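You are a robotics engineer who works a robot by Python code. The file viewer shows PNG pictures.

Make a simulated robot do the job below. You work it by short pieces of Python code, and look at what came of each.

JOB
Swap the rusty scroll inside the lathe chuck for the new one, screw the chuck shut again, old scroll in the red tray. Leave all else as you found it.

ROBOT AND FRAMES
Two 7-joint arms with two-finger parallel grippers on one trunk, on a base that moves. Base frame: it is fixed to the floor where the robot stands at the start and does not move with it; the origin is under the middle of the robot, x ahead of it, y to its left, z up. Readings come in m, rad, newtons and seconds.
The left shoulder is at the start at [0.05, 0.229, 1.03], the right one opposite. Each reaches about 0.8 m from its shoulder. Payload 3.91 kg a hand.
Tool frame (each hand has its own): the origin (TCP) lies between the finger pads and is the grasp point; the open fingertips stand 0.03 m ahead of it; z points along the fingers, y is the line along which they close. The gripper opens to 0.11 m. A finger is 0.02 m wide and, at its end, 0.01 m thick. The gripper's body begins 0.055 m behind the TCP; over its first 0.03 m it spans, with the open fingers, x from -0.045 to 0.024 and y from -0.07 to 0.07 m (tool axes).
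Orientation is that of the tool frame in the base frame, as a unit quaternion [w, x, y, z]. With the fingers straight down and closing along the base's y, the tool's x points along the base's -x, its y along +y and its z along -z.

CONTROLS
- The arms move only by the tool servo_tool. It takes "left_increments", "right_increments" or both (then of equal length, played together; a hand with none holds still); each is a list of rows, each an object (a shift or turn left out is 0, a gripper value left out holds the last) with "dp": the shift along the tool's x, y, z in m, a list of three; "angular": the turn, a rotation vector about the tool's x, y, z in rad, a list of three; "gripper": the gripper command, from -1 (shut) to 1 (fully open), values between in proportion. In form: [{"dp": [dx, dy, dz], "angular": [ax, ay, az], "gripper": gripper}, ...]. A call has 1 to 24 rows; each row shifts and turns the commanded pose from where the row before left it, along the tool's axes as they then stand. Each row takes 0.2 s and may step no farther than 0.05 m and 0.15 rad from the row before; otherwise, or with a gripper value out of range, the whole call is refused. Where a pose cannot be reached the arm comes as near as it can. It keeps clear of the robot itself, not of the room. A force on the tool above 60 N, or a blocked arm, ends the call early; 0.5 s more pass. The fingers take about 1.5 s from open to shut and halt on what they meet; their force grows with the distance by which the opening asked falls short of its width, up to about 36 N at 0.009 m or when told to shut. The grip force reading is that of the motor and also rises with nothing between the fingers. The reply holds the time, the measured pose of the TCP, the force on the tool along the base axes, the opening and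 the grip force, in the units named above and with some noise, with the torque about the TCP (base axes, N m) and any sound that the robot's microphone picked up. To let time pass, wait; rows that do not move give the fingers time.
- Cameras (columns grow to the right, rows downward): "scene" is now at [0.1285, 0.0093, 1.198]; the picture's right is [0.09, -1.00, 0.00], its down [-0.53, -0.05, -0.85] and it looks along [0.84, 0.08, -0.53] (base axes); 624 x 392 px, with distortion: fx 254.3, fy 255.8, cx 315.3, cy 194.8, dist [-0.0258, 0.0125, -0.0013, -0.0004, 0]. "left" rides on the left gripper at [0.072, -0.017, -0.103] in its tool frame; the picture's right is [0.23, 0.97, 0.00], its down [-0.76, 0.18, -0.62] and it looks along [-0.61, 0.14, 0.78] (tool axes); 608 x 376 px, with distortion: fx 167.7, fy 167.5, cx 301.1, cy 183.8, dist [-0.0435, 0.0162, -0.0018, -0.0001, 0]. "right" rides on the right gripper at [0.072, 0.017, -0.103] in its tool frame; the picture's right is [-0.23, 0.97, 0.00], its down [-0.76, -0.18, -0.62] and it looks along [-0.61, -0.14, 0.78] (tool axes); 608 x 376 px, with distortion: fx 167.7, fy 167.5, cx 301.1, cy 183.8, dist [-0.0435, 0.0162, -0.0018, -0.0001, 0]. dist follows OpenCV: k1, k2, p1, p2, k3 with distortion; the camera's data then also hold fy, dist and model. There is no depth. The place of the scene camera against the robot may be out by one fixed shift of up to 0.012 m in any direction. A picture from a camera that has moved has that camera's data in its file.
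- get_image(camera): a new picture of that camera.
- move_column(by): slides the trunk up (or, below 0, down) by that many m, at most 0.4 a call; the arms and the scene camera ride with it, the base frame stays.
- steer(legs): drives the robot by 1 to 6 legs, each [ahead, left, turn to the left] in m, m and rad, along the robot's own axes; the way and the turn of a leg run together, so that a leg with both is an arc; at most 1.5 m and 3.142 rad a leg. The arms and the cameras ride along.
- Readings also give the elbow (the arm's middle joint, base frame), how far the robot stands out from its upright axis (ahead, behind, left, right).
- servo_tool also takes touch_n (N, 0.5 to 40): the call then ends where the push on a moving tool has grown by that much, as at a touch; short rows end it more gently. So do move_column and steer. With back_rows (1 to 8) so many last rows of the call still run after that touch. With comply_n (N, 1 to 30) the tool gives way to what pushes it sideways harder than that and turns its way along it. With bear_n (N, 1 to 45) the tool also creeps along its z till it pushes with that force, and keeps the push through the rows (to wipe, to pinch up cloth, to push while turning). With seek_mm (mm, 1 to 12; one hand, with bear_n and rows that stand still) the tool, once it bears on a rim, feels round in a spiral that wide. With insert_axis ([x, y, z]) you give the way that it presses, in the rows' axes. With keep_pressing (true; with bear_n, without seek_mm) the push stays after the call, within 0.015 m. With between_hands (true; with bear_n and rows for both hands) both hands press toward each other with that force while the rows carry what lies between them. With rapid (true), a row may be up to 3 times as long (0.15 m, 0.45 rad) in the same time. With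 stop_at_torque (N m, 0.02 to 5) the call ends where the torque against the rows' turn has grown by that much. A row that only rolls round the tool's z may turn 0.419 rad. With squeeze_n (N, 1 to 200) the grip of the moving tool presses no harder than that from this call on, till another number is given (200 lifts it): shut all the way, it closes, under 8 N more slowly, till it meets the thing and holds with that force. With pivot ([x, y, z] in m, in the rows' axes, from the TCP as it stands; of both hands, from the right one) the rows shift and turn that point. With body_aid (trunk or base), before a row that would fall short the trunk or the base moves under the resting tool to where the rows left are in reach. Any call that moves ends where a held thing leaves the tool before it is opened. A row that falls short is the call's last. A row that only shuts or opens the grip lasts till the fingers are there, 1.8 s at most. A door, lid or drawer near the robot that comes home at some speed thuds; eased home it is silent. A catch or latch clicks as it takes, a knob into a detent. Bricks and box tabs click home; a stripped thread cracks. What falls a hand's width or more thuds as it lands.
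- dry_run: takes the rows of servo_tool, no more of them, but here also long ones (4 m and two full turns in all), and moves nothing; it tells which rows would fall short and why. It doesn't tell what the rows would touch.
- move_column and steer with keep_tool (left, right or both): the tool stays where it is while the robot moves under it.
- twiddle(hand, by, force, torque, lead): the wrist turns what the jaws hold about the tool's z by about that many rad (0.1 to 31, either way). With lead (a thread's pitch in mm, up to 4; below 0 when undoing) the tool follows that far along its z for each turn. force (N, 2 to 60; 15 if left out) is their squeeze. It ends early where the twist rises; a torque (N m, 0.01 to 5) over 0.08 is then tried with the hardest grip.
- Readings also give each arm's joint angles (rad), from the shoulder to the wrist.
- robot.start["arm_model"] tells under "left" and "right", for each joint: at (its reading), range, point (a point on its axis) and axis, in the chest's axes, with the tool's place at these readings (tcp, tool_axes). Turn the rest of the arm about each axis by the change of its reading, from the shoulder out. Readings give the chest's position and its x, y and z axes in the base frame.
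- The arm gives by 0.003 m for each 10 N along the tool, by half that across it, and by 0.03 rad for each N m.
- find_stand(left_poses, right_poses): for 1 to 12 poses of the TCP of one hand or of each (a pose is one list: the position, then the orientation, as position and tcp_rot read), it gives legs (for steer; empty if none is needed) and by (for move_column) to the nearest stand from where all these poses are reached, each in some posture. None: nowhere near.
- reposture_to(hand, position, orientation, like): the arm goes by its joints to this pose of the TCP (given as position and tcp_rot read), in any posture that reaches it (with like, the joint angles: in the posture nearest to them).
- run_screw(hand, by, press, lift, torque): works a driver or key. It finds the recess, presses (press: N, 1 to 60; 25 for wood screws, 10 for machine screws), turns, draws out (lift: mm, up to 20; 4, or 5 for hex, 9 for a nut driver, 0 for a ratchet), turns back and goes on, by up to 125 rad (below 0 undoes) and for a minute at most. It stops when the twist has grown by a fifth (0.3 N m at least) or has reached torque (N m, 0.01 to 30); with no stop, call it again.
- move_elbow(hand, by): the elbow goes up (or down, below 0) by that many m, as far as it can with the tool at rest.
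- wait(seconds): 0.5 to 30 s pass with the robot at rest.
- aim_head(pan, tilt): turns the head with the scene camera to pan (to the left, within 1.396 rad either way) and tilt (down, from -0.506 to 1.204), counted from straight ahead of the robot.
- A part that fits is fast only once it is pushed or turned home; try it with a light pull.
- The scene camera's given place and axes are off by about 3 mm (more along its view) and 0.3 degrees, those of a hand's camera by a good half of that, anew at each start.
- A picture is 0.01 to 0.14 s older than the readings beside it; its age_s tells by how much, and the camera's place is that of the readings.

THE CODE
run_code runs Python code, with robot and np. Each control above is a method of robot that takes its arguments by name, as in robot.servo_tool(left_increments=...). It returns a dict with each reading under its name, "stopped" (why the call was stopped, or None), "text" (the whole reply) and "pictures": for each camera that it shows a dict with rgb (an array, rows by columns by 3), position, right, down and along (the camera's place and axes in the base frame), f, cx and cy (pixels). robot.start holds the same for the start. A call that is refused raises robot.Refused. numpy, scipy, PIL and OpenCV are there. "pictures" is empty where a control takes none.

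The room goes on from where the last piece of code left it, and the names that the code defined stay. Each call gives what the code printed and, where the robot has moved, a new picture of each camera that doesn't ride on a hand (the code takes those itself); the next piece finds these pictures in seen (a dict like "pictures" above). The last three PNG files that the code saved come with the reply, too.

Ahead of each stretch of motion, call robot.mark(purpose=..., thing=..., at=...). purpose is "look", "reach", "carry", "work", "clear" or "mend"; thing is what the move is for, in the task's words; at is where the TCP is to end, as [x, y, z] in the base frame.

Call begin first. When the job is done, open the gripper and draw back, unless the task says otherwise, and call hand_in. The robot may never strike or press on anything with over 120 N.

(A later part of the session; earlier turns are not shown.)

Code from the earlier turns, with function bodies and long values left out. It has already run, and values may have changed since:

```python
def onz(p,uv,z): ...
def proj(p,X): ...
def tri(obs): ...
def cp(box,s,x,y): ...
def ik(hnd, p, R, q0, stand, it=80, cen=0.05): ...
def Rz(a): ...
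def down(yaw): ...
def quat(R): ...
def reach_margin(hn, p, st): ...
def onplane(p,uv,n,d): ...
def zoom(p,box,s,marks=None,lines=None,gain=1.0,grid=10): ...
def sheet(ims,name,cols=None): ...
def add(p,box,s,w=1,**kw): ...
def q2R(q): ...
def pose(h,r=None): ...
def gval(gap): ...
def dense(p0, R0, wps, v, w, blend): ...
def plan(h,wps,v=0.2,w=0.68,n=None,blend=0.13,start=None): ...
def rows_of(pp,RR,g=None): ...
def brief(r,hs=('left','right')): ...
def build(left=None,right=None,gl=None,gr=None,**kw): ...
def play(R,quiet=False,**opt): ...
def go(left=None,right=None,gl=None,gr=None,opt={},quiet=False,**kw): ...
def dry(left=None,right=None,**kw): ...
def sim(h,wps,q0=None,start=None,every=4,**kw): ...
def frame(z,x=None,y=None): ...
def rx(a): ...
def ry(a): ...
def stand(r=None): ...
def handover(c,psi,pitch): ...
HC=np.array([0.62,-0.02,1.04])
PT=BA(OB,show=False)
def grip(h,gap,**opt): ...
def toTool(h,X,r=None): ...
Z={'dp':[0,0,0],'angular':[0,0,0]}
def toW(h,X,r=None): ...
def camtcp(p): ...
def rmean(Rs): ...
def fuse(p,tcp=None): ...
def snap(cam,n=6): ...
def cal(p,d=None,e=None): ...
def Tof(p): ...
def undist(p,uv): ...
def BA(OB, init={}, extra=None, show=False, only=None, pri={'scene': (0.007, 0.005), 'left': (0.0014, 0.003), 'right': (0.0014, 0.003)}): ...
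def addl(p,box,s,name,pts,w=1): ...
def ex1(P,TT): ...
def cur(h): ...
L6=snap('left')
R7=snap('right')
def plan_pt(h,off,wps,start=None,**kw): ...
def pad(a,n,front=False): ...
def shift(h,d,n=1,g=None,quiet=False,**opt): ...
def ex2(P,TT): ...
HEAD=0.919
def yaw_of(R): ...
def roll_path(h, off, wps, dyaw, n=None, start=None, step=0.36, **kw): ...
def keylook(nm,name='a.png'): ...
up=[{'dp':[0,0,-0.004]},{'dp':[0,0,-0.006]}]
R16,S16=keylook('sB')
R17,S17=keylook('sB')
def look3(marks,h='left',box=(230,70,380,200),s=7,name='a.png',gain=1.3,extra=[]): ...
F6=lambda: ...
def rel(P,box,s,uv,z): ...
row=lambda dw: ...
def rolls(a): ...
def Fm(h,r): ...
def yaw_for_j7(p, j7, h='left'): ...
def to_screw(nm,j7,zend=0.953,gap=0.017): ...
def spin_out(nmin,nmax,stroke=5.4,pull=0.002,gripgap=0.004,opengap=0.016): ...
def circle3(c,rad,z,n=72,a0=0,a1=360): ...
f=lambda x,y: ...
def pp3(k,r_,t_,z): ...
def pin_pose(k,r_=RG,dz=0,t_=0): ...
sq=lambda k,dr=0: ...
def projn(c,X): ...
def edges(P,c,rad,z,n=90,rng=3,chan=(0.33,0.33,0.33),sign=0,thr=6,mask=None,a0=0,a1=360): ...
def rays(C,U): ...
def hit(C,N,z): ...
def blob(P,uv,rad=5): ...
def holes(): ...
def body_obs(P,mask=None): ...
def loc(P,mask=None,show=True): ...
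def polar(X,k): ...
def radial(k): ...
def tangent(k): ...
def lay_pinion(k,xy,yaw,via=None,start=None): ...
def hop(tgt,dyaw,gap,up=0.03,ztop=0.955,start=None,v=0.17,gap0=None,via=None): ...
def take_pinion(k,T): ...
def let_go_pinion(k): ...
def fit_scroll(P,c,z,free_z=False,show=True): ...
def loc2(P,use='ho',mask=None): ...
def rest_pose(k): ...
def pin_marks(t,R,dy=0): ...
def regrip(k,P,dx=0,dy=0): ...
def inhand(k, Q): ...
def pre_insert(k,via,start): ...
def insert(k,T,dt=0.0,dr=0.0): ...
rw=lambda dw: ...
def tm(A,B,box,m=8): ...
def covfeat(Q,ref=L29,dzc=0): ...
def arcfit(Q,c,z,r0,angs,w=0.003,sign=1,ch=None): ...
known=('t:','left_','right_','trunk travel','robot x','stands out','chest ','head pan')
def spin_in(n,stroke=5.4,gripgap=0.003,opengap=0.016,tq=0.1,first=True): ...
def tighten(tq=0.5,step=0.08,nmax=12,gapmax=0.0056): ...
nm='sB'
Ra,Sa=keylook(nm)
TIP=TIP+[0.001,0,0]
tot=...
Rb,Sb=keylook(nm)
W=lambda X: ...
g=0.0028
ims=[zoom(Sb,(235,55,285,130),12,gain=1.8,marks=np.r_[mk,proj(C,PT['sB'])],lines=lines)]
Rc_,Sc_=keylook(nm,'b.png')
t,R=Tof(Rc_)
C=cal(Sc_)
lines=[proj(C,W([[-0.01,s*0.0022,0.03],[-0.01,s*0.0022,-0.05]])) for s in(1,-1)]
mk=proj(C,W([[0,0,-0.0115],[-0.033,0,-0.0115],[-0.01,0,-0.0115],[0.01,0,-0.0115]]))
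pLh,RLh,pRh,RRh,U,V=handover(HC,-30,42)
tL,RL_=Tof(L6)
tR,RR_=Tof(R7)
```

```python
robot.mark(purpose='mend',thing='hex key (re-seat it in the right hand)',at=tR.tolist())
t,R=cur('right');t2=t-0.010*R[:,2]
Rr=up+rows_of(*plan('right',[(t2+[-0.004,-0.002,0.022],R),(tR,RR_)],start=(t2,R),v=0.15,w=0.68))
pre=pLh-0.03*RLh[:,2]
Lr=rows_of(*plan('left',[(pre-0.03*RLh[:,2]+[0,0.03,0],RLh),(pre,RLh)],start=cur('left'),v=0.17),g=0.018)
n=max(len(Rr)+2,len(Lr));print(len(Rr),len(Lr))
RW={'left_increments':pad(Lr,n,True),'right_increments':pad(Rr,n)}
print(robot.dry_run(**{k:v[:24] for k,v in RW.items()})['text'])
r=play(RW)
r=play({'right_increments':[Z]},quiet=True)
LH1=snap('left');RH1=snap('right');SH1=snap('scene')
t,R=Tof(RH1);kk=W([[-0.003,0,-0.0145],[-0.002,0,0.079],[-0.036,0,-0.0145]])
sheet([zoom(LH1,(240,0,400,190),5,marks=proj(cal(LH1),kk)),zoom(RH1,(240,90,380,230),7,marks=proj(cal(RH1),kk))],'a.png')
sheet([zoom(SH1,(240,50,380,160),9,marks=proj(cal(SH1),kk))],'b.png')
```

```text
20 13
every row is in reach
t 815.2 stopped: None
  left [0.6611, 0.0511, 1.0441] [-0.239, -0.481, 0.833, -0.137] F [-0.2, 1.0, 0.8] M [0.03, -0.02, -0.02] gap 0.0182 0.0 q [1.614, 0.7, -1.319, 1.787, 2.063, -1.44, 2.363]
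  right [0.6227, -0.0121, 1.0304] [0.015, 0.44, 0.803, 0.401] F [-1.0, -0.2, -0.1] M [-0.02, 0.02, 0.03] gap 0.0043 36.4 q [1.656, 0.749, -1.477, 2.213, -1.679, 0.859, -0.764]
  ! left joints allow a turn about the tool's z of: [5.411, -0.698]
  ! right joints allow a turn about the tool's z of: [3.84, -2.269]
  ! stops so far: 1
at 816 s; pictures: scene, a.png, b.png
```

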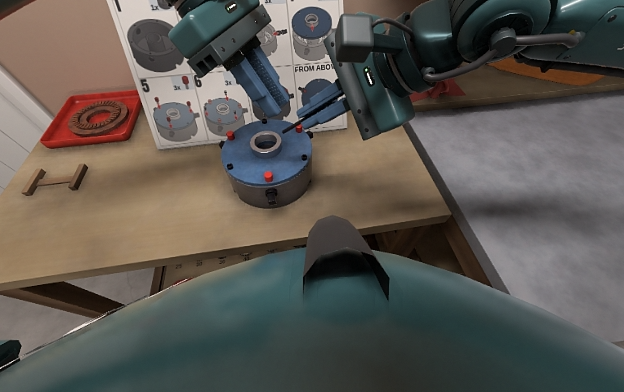

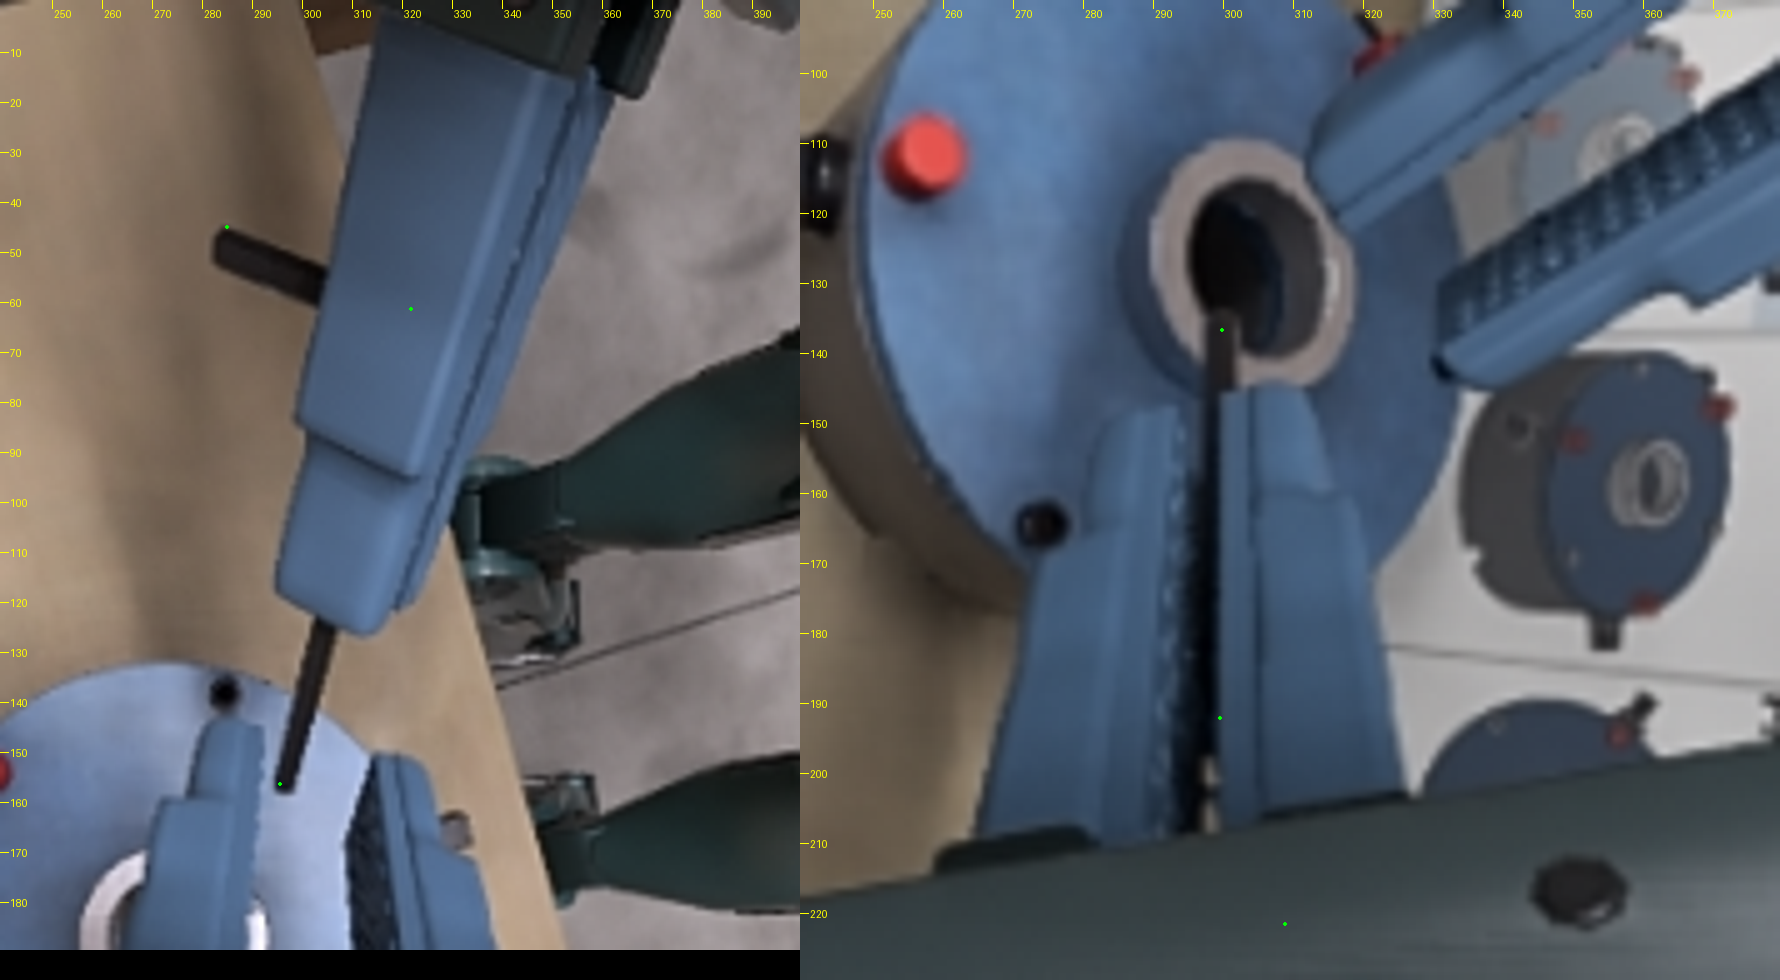

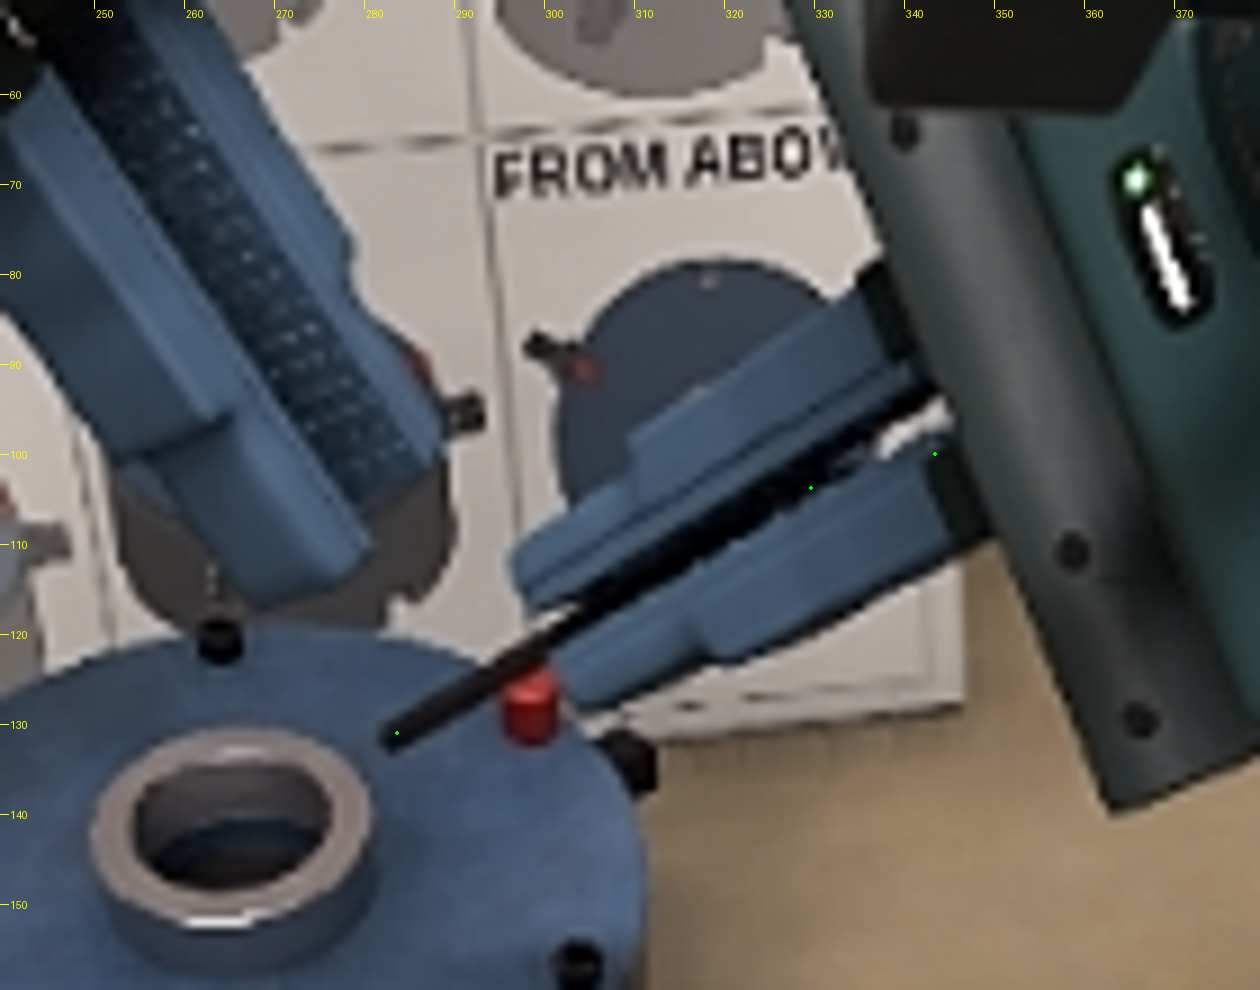

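```python
tipW=tri([(cal(LH1),cp((240,0),5,286,788)),(cal(RH1),cp((240,90),7,421,322)),(cal(SH1),cp((240,50),9,390,740))])
print(tipW)
tR1,RR1=Tof(RH1);tL1,RL1=Tof(LH1)
def on_plane(P,uv,p0,n):
    C=cal(P);X=onz(C,uv,C['position'][2]-0.1);d=X-C['position'];return C['position']+d*((p0-C['position'])@n)/(d@n)
for n,uv in [('tip',(286,790)),('shaft',(323,623)),('short end',(219,247)),('short root',(322,285))]:
    X=on_plane(LH1,cp((240,0),5,*uv),tR1,RR1[:,1]);print(n,((X-tR1)@RR1).round(4),((X-tL1)@RL1).round(4))
for n,uv in [('f corner a',(277,590)),('f corner b',(385,632))]:
    X=on_plane(LH1,cp((240,0),5,*uv),tR1+RR1[:,1]*0.008,RR1[:,1]);print(n,((X-tR1)@RR1).round(4))
```

```text
(array([0.6534, 0.0379, 0.9768]), [array([-0.17,  0.03]), array([-0.4 , -0.12]), array([-0.  , -0.22])])
tip [-0.0002  0.      0.0797] [-0.0214  0.0005  0.0651]
shaft [-0.0028  0.      0.0379] [ 0.0198 -0.0012  0.0583]
short end [-0.0369 -0.     -0.0117] [ 0.0718 -0.031   0.0641]
short root [-0.0181 -0.     -0.0127] [ 0.071  -0.0142  0.0556]
f corner a [-0.0101  0.008   0.0317]
f corner b [0.0118 0.008  0.0291]
at 816 s; pictures: none, as the robot has not moved
```

```python
rows=[{'dp':[0,-0.0004*f,0.038*f],'angular':[0,0,-0.041*f]} for f in (0.15,0.28,0.28,0.2,0.09)]
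r=play({'left_increments':rows+[Z,{'gripper':-1},Z]})
brief(r,['right'])
r=grip('right',0.011)
r=play({'right_increments':[{'dp':[-0.0093*f,0,-0.0012*f],'angular':[0,0.057*f,0]} for f in (0.3,0.45,0.25)]+[Z]})
LH2=snap('left');RH2=snap('right');SH2=snap('scene')
t,R=Tof(RH2);kk=W([[0.0045,0,-0.012],[0.0045,0,0.081],[-0.0285,0,-0.012],[0.0045,0,0.035]])
sheet([zoom(LH2,(240,0,400,190),5,marks=proj(cal(LH2),kk)),zoom(RH2,(240,90,380,230),7,marks=proj(cal(RH2),kk))],'a.png')
sheet([zoom(SH2,(240,50,380,160),9,marks=proj(cal(SH2),kk))],'b.png')
```

```text
t 817.6 stopped: None
  left [0.652, 0.0339, 1.0097] [-0.243, -0.493, 0.824, -0.134] F [-2.5, 1.0, -0.9] M [-0.08, -0.13, -0.17] gap 0.0041 36.2 q [1.559, 0.675, -1.354, 1.824, 2.0, -1.361, 2.414]
  ! left joints allow a turn about the tool's z of: [5.411, -1.047]
  ! stops so far: 1
t 817.6 stopped: None
  right [0.6236, -0.0113, 1.0308] [0.011, 0.44, 0.802, 0.403] F [0.7, -1.9, 0.0] M [0.04, 0.07, 0.1] gap 0.0043 36.0 q [1.655, 0.749, -1.475, 2.206, -1.663, 0.859, -0.778]
  ! left joints allow a turn about the tool's z of: [5.411, -1.047]
  ! stops so far: 1
t 818.1 stopped: None
  right [0.6237, -0.0113, 1.0307] [0.011, 0.44, 0.803, 0.402] F [0.8, 0.1, -0.2] M [0.02, 0.02, 0.03] gap 0.0115 0.0 q [1.655, 0.749, -1.475, 2.206, -1.662, 0.857, -0.78]
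  ! right joints allow a turn about the tool's z of: [3.84, -2.269]
  ! stops so far: 1
t 819.2 stopped: None
  right [0.6283, -0.0192, 1.0278] [-0.011, 0.427, 0.803, 0.415] F [-0.1, -0.4, 0.4] M [-0.03, 0.01, -0.01] gap 0.0115 0.1 q [1.614, 0.785, -1.461, 2.176, -1.576, 0.82, -0.911]
  ! right joints allow a turn about the tool's z of: [3.84, -2.094]
  ! stops so far: 1
at 819 s; pictures: scene, a.png, b.png
```

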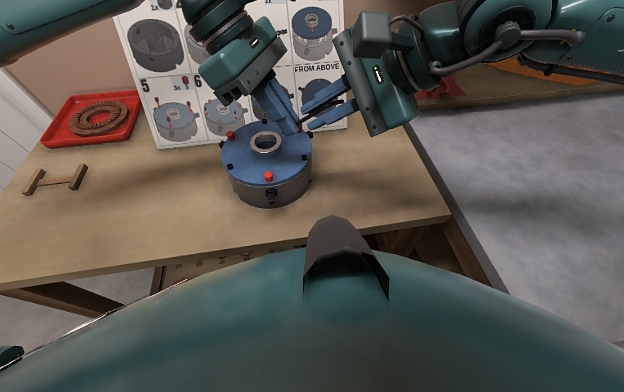

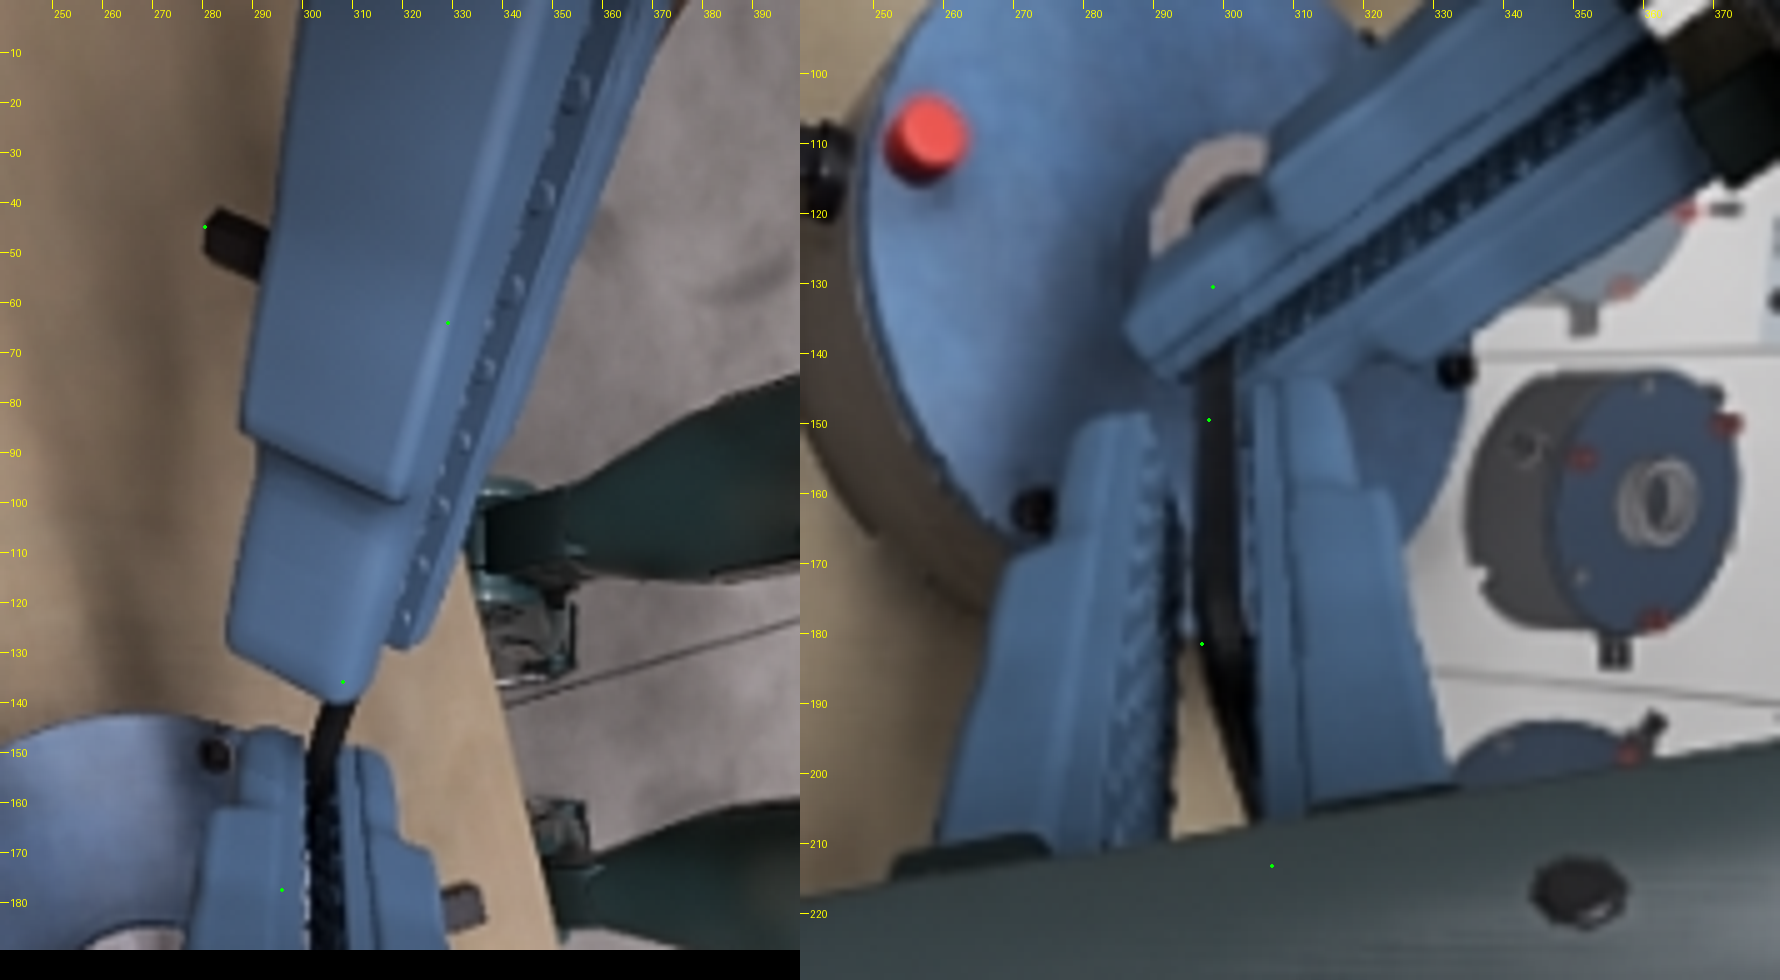

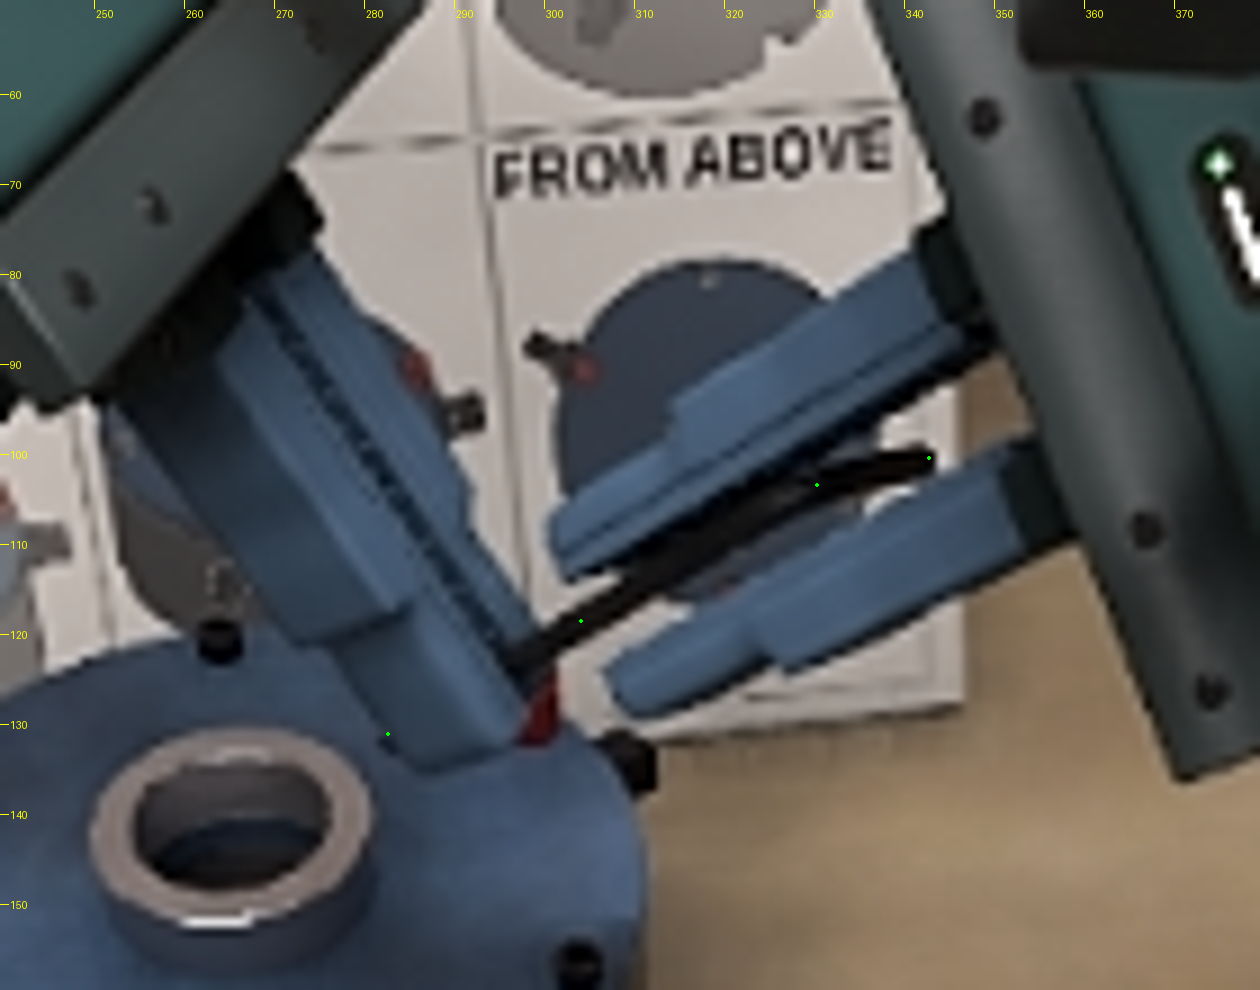

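```python
r=play({'right_increments':[{'dp':[0,0.0012,0]},{'gripper':-1},Z]});brief(r,['left'])
robot.mark(purpose='clear',thing='hex key (left hand lets go)',at=[0.68,0.35,1.05])
r=grip('left',0.018)
LH3=snap('left');RH3=snap('right')
TIP=np.array([0.0045,0,0.081])
nm='sR';tgt=np.r_[PT[nm][:2],HEAD+0.005]
robot.mark(purpose='reach',thing='front right cover screw',at=(tgt+[0,0,0.081]).tolist())
pl,Rl=Tof(LH3)
Lr=rows_of(*plan('left',[(pl-0.04*Rl[:,2],Rl),(np.array([0.68,0.35,1.05]),Rl)],start=(pl,Rl),v=0.17))
Rr=rows_of(*plan_pt('right',TIP,[(tgt+[0,0,0.02],down(-50)),(tgt,down(-50))],v=0.1,w=0.55))
n=max(len(Lr),len(Rr)+6);print(len(Lr),len(Rr))
RW={'left_increments':pad(Lr,n+1),'right_increments':pad(Rr,n,True)+[Z]}
print(robot.dry_run(**RW)['text'])
r=play(RW)
Ra,Sa=keylook(nm)
t,R=Tof(Ra);C=cal(Sa);mk=proj(C,W([[0.0045,0,-0.012],[0.0045,0,0.081],[-0.0285,0,-0.012],[0.0045,0,0.035]]));c=mk[0].astype(int)
zoom(Sa,(c[0]-30,c[1]-15,c[0]+30,c[1]+70),11,gain=1.6,marks=mk).save('b.png')
```

```text
t 820.1 stopped: None
  right [0.6285, -0.0196, 1.0293] [-0.01, 0.429, 0.803, 0.414] F [0.7, -1.1, 0.4] M [-0.05, 0.07, 0.01] gap 0.0045 35.7 q [1.616, 0.78, -1.457, 2.169, -1.569, 0.824, -0.913]
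  ! right joints allow a turn about the tool's z of: [3.84, -2.094]
  ! stops so far: 1
t 820.1 stopped: None
  left [0.653, 0.0349, 1.0104] [-0.243, -0.496, 0.823, -0.134] F [0.7, 1.0, -0.3] M [0.03, -0.1, 0.0] gap 0.0041 35.9 q [1.56, 0.675, -1.356, 1.822, 2.0, -1.361, 2.419]
  ! right joints allow a turn about the tool's z of: [3.84, -2.094]
  ! stops so far: 1
t 820.7 stopped: None
  left [0.653, 0.0349, 1.0105] [-0.243, -0.495, 0.823, -0.134] F [0.1, 0.4, -0.7] M [0.03, 0.03, 0.0] gap 0.0182 0.0 q [1.56, 0.675, -1.356, 1.822, 2.0, -1.361, 2.419]
  ! left joints allow a turn about the tool's z of: [5.411, -1.047]
  ! stops so far: 1
13 12
every row is in reach
t 824.6 stopped: None
  left [0.6772, 0.3499, 1.0509] [-0.243, -0.495, 0.823, -0.134] F [-0.4, -0.8, 0.5] M [0.03, 0.0, 0.0] gap 0.0182 0.1 q [1.504, 1.365, -1.171, 1.674, 2.183, -1.868, 1.768]
  right [0.6576, 0.0043, 1.0038] [0.0, 0.423, 0.906, -0.003] F [0.3, -0.2, 0.1] M [-0.01, -0.02, 0.01] gap 0.0044 36.1 q [1.841, 0.19, -1.632, 1.597, -1.306, 1.559, -1.058]
  ! left joints allow a turn about the tool's z of: [4.887, -1.222]
  ! right joints allow a turn about the tool's z of: [4.712, -1.92]
  ! stops so far: 1
tip [0.6549 0.0076 0.9235] screw [0.6547 0.0078 0.9163] z [-0.0016 -0.0049 -1.    ] yaw -50.00460581292829
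at 825 s; pictures: scene, a.png, b.png
```

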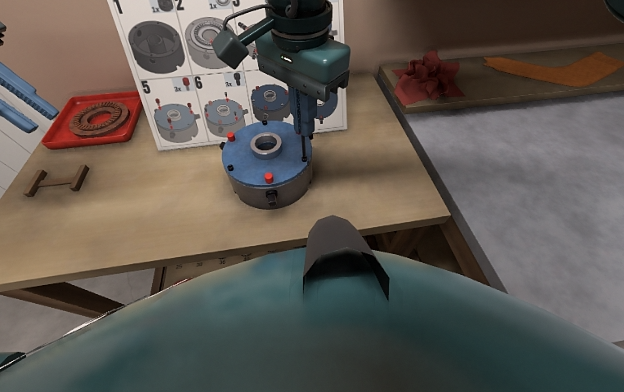

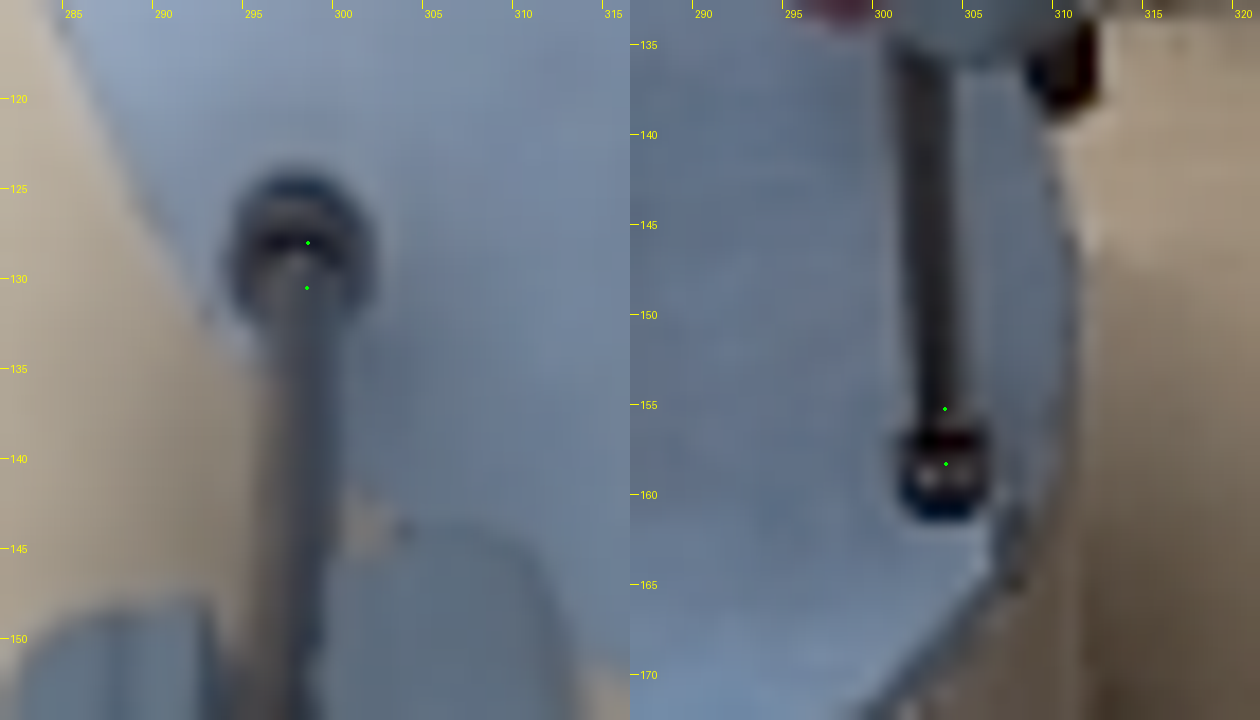

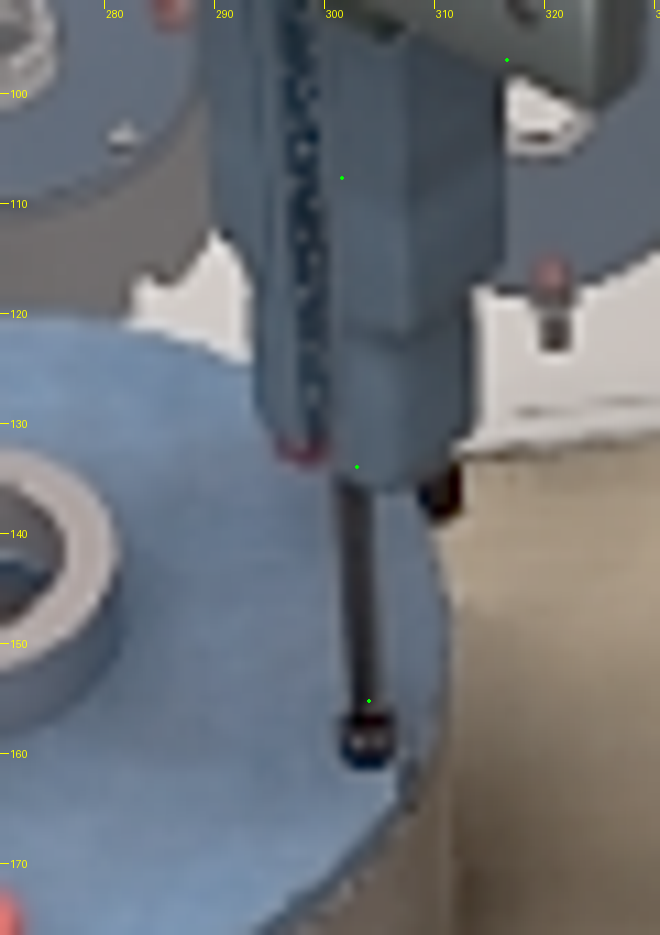

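```python
TIP=np.array([0.0052,-0.0004,0.081]);PV=[0.0052,-0.0004,0.0]
robot.mark(purpose='work',thing='front right cover screw (tighten)',at=[0.6547,0.0078,0.997])
r=play({'right_increments':[{'dp':[-0.0007,0,0.002]},{'dp':[0,0,0.0018]},Z]},quiet=True)
r=play({'right_increments':[{'angular':[0,0,0.11]}]*24},bear_n=6,stop_at_torque=0.22,pivot=PV)
Rb,Sb=keylook(nm)
```

```text
t 827.3 stopped: stopped in row 6 (right hand): the torque grew by the amount asked; the commanded pose is now the measured one
  right [0.6553, 0.0031, 0.9959] [-0.003, 0.645, 0.765, 0.001] F [0.5, -0.2, 0.3] M [0.08, 0.0, -0.01] gap 0.0044 36.4 q [1.854, 0.202, -1.665, 1.62, -1.292, 1.518, -0.529]
  ! right joints allow a turn about the tool's z of: [4.189, -2.443]
  ! stops so far: 1
  ! stopped in row 6 (right hand): the torque grew by the amount asked; the commanded pose is now the measured one
tip [0.6542 0.0085 0.9165] screw [0.6547 0.0078 0.9163] z [-0.003   0.0045 -1.    ] yaw -80.30061141685705
at 827 s; pictures: scene, a.png
```

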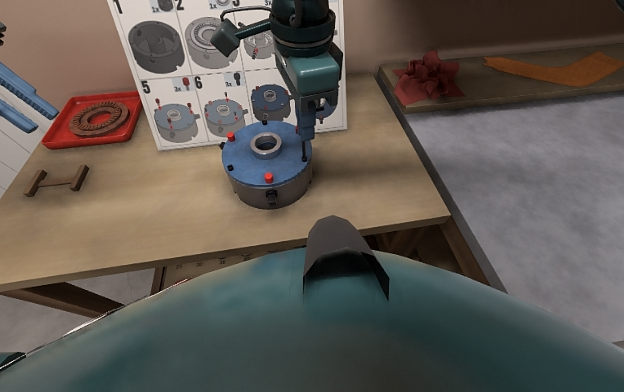

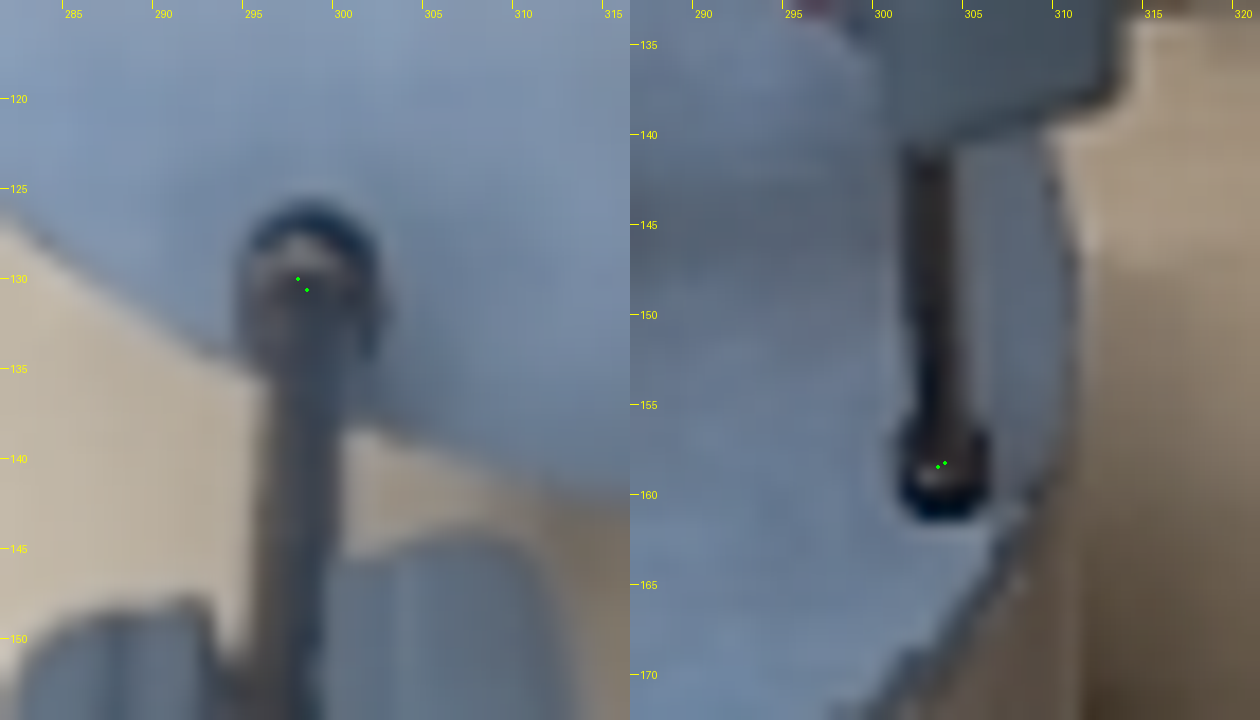

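```python
def tighten(tq=0.47,step=0.08,nmax=16,gapmax=0.005):
    tot=0
    for i in range(nmax):
        r=play({'right_increments':[{'angular':[0,0,step],'dp':[0,0,0.0015 if i==0 else 0]}]},quiet=True,pivot=PV);tot+=step
        t,R=pose('right');M=np.array(r['right_moment'])-np.cross(R@np.array(PV),r['right_wrist_force'])
        print(round(tot,2),r['t'],'M',M.round(2),'F',r['right_wrist_force'],'gap',r['right_finger_gap'],'j7',r['right_joint angles'][6],'z',r['right_position'][2],r['stopped'],[l for l in r['text'].split('\n') if not l.startswith(known) and 'allow' not in l and 'stops so' not in l])
        if M[2]>=tq or r['right_finger_gap']>gapmax or r['stopped']: break
    return r
r=tighten()
```

```text
0.08 827.8 M [0.09 0.06 0.24] F [0.4, 1.3, 2.7] gap 0.0045 j7 -0.459 z 0.9959 None []
0.16 828.3 M [-0.02  0.07  0.3 ] F [0.2, -0.4, 2.1] gap 0.0045 j7 -0.382 z 0.9959 None []
0.24 829.0 M [-0.05  0.05  0.39] F [1.1, -1.0, 3.8] gap 0.0045 j7 -0.302 z 0.9982 None []
0.32 829.5 M [-0.06  0.09  0.44] F [0.1, -0.1, 5.3] gap 0.0046 j7 -0.227 z 0.9982 None []
0.4 830.2 M [-0.01  0.05  0.43] F [0.7, -0.3, 2.5] gap 0.0047 j7 -0.147 z 0.9972 None []
0.48 830.7 M [0.01 0.12 0.51] F [1.6, -1.7, 3.9] gap 0.0047 j7 -0.073 z 0.9972 None []
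at 831 s; pictures: scene
```

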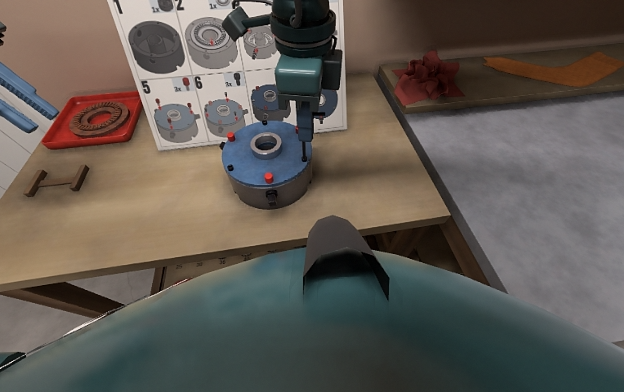

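```python
def next_screw(nm,what,dyaw):
    tgt=np.r_[PT[nm][:2],HEAD+0.0035]
    r=play({'right_increments':[{'angular':[0,0,-0.07],'dp':[0,0,-0.0015]}]},quiet=True,pivot=PV)
    robot.mark(purpose='reach',thing=what,at=(tgt+[0,0,0.081]).tolist())
    t,R=cur('right');t2=t-0.010*R[:,2];tp=t2+R@TIP
    Rr=up+rows_of(*roll_path('right',TIP,[tp+[0,0,0.014],tgt+[0,0,0.016],tgt],dyaw,v=0.09,start=(t2,R)))
    r=play({'right_increments':Rr+[Z]},rapid=True)
    return keylook(nm)
nm='sB';Ra,Sa=next_screw(nm,'rear cover screw',35)
```

```text
t 834.6 stopped: None
  right [0.7646, 0.0645, 1.0021] [0.0, 0.563, 0.827, 0.0] F [-0.4, 0.6, 0.2] M [-0.03, 0.01, -0.01] gap 0.0044 36.0 q [1.784, -0.206, -1.655, 0.831, -1.33, 1.62, -1.098]
  ! right joints allow a turn about the tool's z of: [4.189, -1.92]
  ! stops so far: 1
tip [0.7633 0.0687 0.9224] screw [0.7632 0.0688 0.9163] z [-0.0001 -0.0016 -1.    ] yaw -68.50110646115694
at 835 s; pictures: scene, a.png
```

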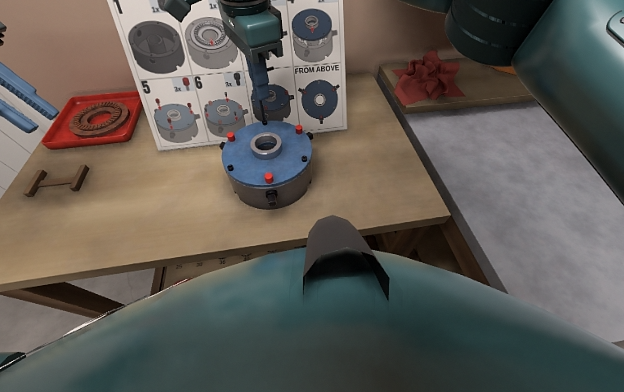

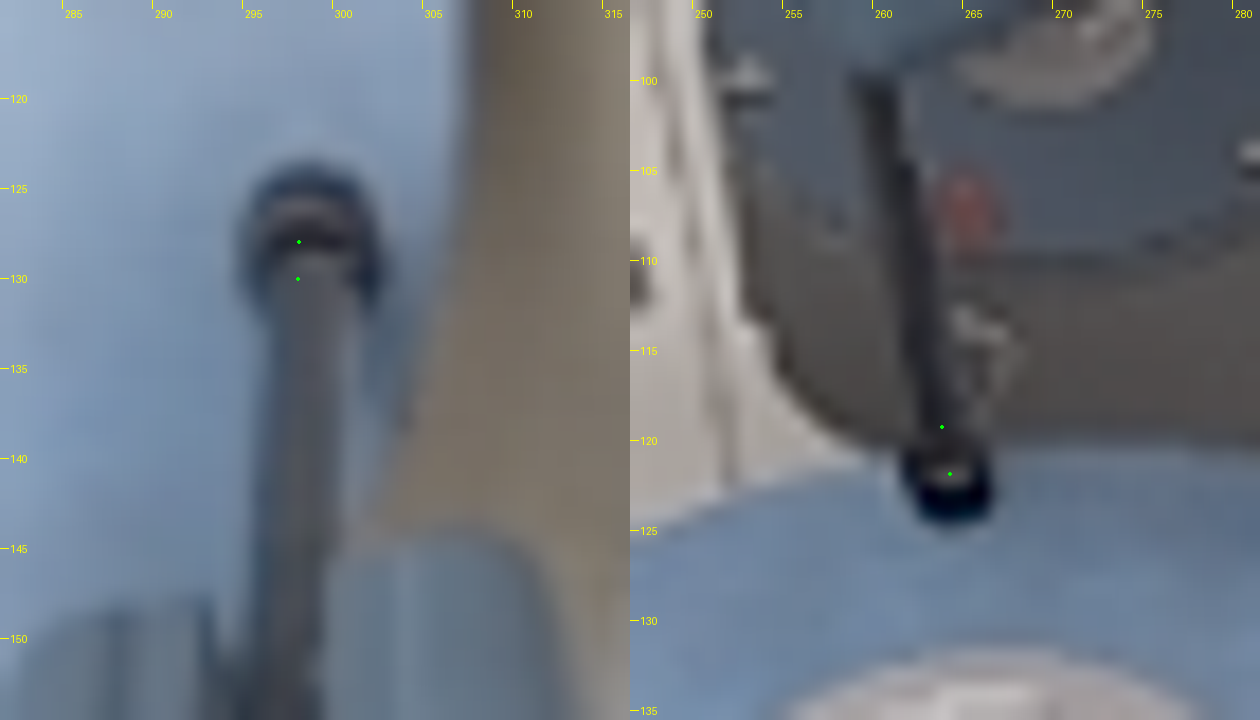

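```python
robot.mark(purpose='work',thing='rear cover screw (tighten)',at=[0.7632,0.0688,0.997])
r=play({'right_increments':[{'dp':[0,0,0.0018]},{'dp':[0,0,0.0012]},Z]},quiet=True)
r=play({'right_increments':[{'angular':[0,0,0.11]}]*20},bear_n=6,stop_at_torque=0.22,pivot=PV)
t,R=cur('right');tz=(t+R@TIP)[2];print('tip z',tz)
if r['stopped'] and tz<0.9178: r=tighten(0.48)
Rb,Sb=keylook(nm)
```

```text
t 837.4 stopped: stopped in row 8 (right hand): the torque grew by the amount asked; the commanded pose is now the measured one
  right [0.7608, 0.0632, 0.9969] [0.0, 0.794, 0.609, 0.003] F [-0.5, 0.1, 0.1] M [-0.01, 0.0, 0.02] gap 0.0044 36.4 q [1.789, -0.187, -1.681, 0.88, -1.311, 1.587, -0.438]
  ! right joints allow a turn about the tool's z of: [3.491, -2.443]
  ! stops so far: 1
  ! stopped in row 8 (right hand): the torque grew by the amount asked; the commanded pose is now the measured one
tip z 0.9166424442228005
0.08 838.0 M [-0.07  0.08  0.3 ] F [0.9, 0.5, 3.8] gap 0.0045 j7 -0.367 z 0.9969 None []
0.16 838.5 M [-0.07  0.1   0.42] F [1.2, 1.4, 4.6] gap 0.0046 j7 -0.29 z 0.9962 None []
0.24 839.0 M [0.02 0.08 0.47] F [0.2, 0.9, 3.5] gap 0.0046 j7 -0.213 z 0.9962 None []
0.32 839.6 M [-0.    0.08  0.55] F [1.2, -0.1, 2.6] gap 0.0046 j7 -0.133 z 0.9962 None []
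tip [0.7631 0.0697 0.9159] screw [0.7632 0.0688 0.9163] z [-0.0029  0.0029 -1.    ] yaw -122.57150156985081
at 840 s; pictures: scene, a.png
```

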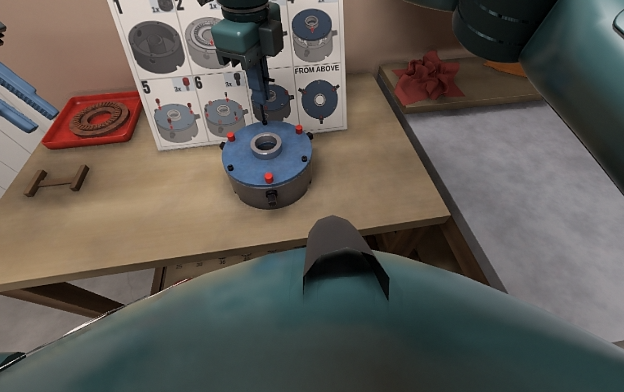

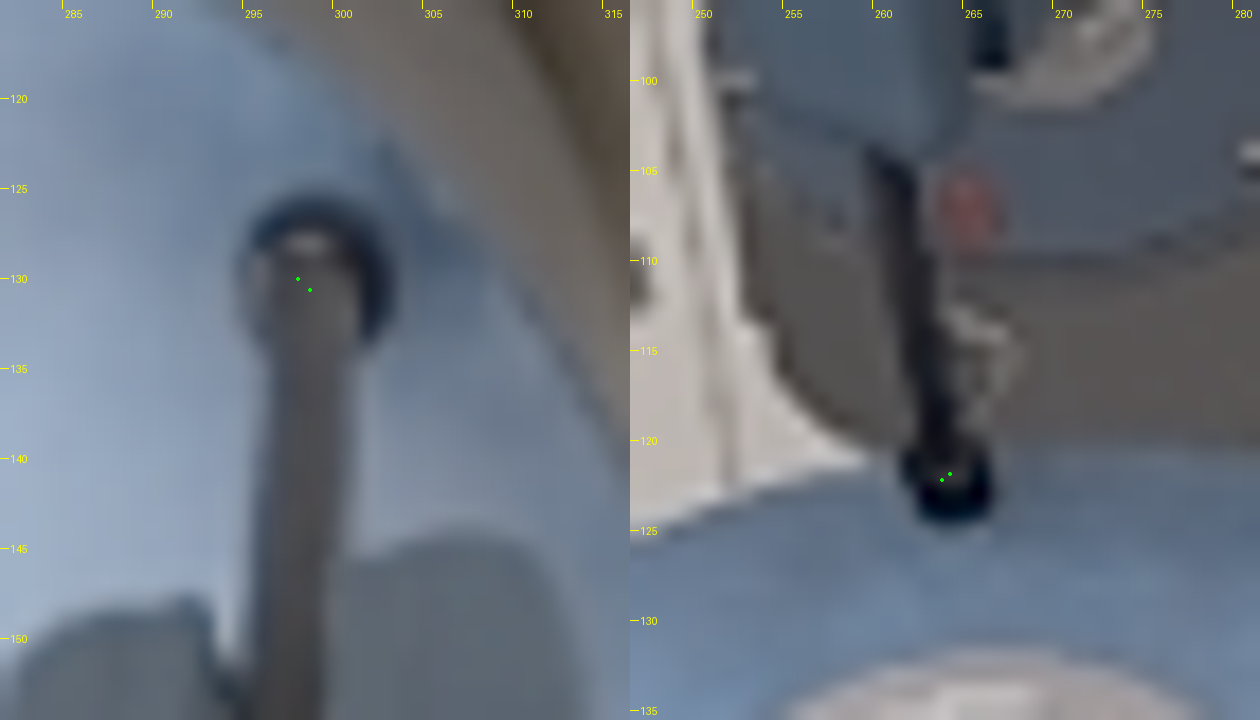

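```python
PT['sL'][:2]=[0.6561,0.1321]
nm='sL';Ra,Sa=next_screw(nm,'front left cover screw',50)
```

```text
t 843.1 stopped: None
  right [0.6577, 0.1263, 1.0034] [-0.004, 0.569, 0.822, 0.004] F [-0.1, -0.7, 0.0] M [0.01, 0.01, -0.03] gap 0.0043 36.5 q [1.817, -0.178, -1.587, 1.279, -1.318, 1.574, -0.66]
  ! right joints allow a turn about the tool's z of: [3.84, -2.269]
  ! stops so far: 1
tip [0.6559 0.1317 0.9233] screw [0.6561 0.1321 0.916 ] z [-0.0025  0.0099 -0.9999] yaw -69.3554021957813
at 843 s; pictures: scene, a.png
```

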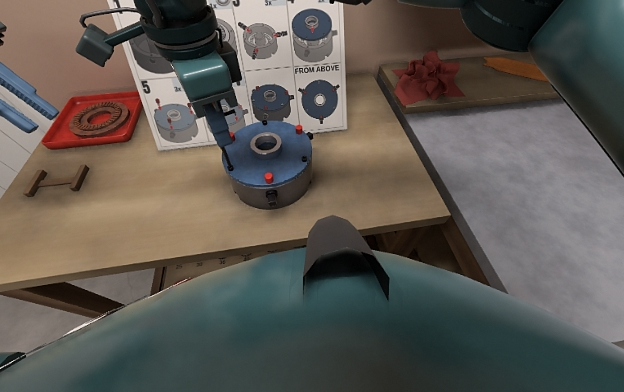

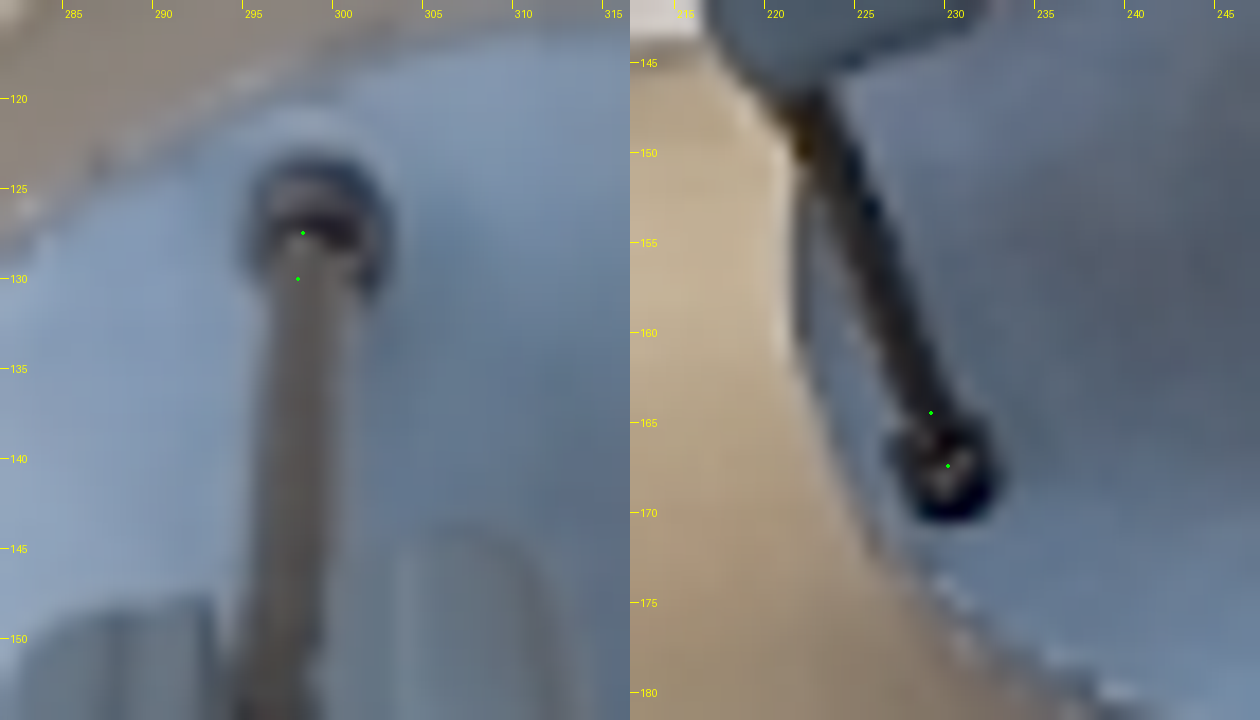

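```python
robot.mark(purpose='work',thing='front left cover screw (tighten)',at=[0.6561,0.1321,0.997])
r=play({'right_increments':[{'dp':[0.0001,0.0005,0.002]},{'dp':[0,0,0.0018]},Z]},quiet=True)
r=play({'right_increments':[{'angular':[0,0,0.11]}]*20},bear_n=6,stop_at_torque=0.22,pivot=PV)
t,R=cur('right');tz=(t+R@TIP)[2];print('tip z',tz)
if r['stopped'] and tz<0.9178: r=tighten(0.48,step=0.06)
Rb,Sb=keylook(nm)
```

```text
t 846.5 stopped: stopped in row 11 (right hand): the torque grew by the amount asked; the commanded pose is now the measured one
  right [0.6541, 0.1269, 0.9968] [-0.003, 0.892, 0.453, 0.002] F [-0.5, -0.1, -0.4] M [-0.05, -0.07, -0.01] gap 0.0044 36.1 q [1.859, -0.178, -1.653, 1.306, -1.264, 1.513, 0.34]
  ! right joints allow a turn about the tool's z of: [2.793, -3.316]
  ! stops so far: 1
  ! stopped in row 11 (right hand): the torque grew by the amount asked; the commanded pose is now the measured one
tip z 0.9162286524269215
0.06 847.1 M [-0.05  0.09  0.19] F [0.5, 0.1, 4.3] gap 0.0043 j7 0.394 z 0.9968 None []
0.12 847.7 M [-0.07  0.14  0.45] F [1.9, 0.0, 4.2] gap 0.0045 j7 0.445 z 0.9968 None []
0.18 848.2 M [-0.06  0.12  0.51] F [2.4, 0.6, 4.7] gap 0.0049 j7 0.501 z 0.9958 None []
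tip [0.6551 0.1327 0.9153] screw [0.6561 0.1321 0.916 ] z [-0.0007  0.0098 -1.    ] yaw -135.45619605602482
at 848 s; pictures: scene, a.png
```

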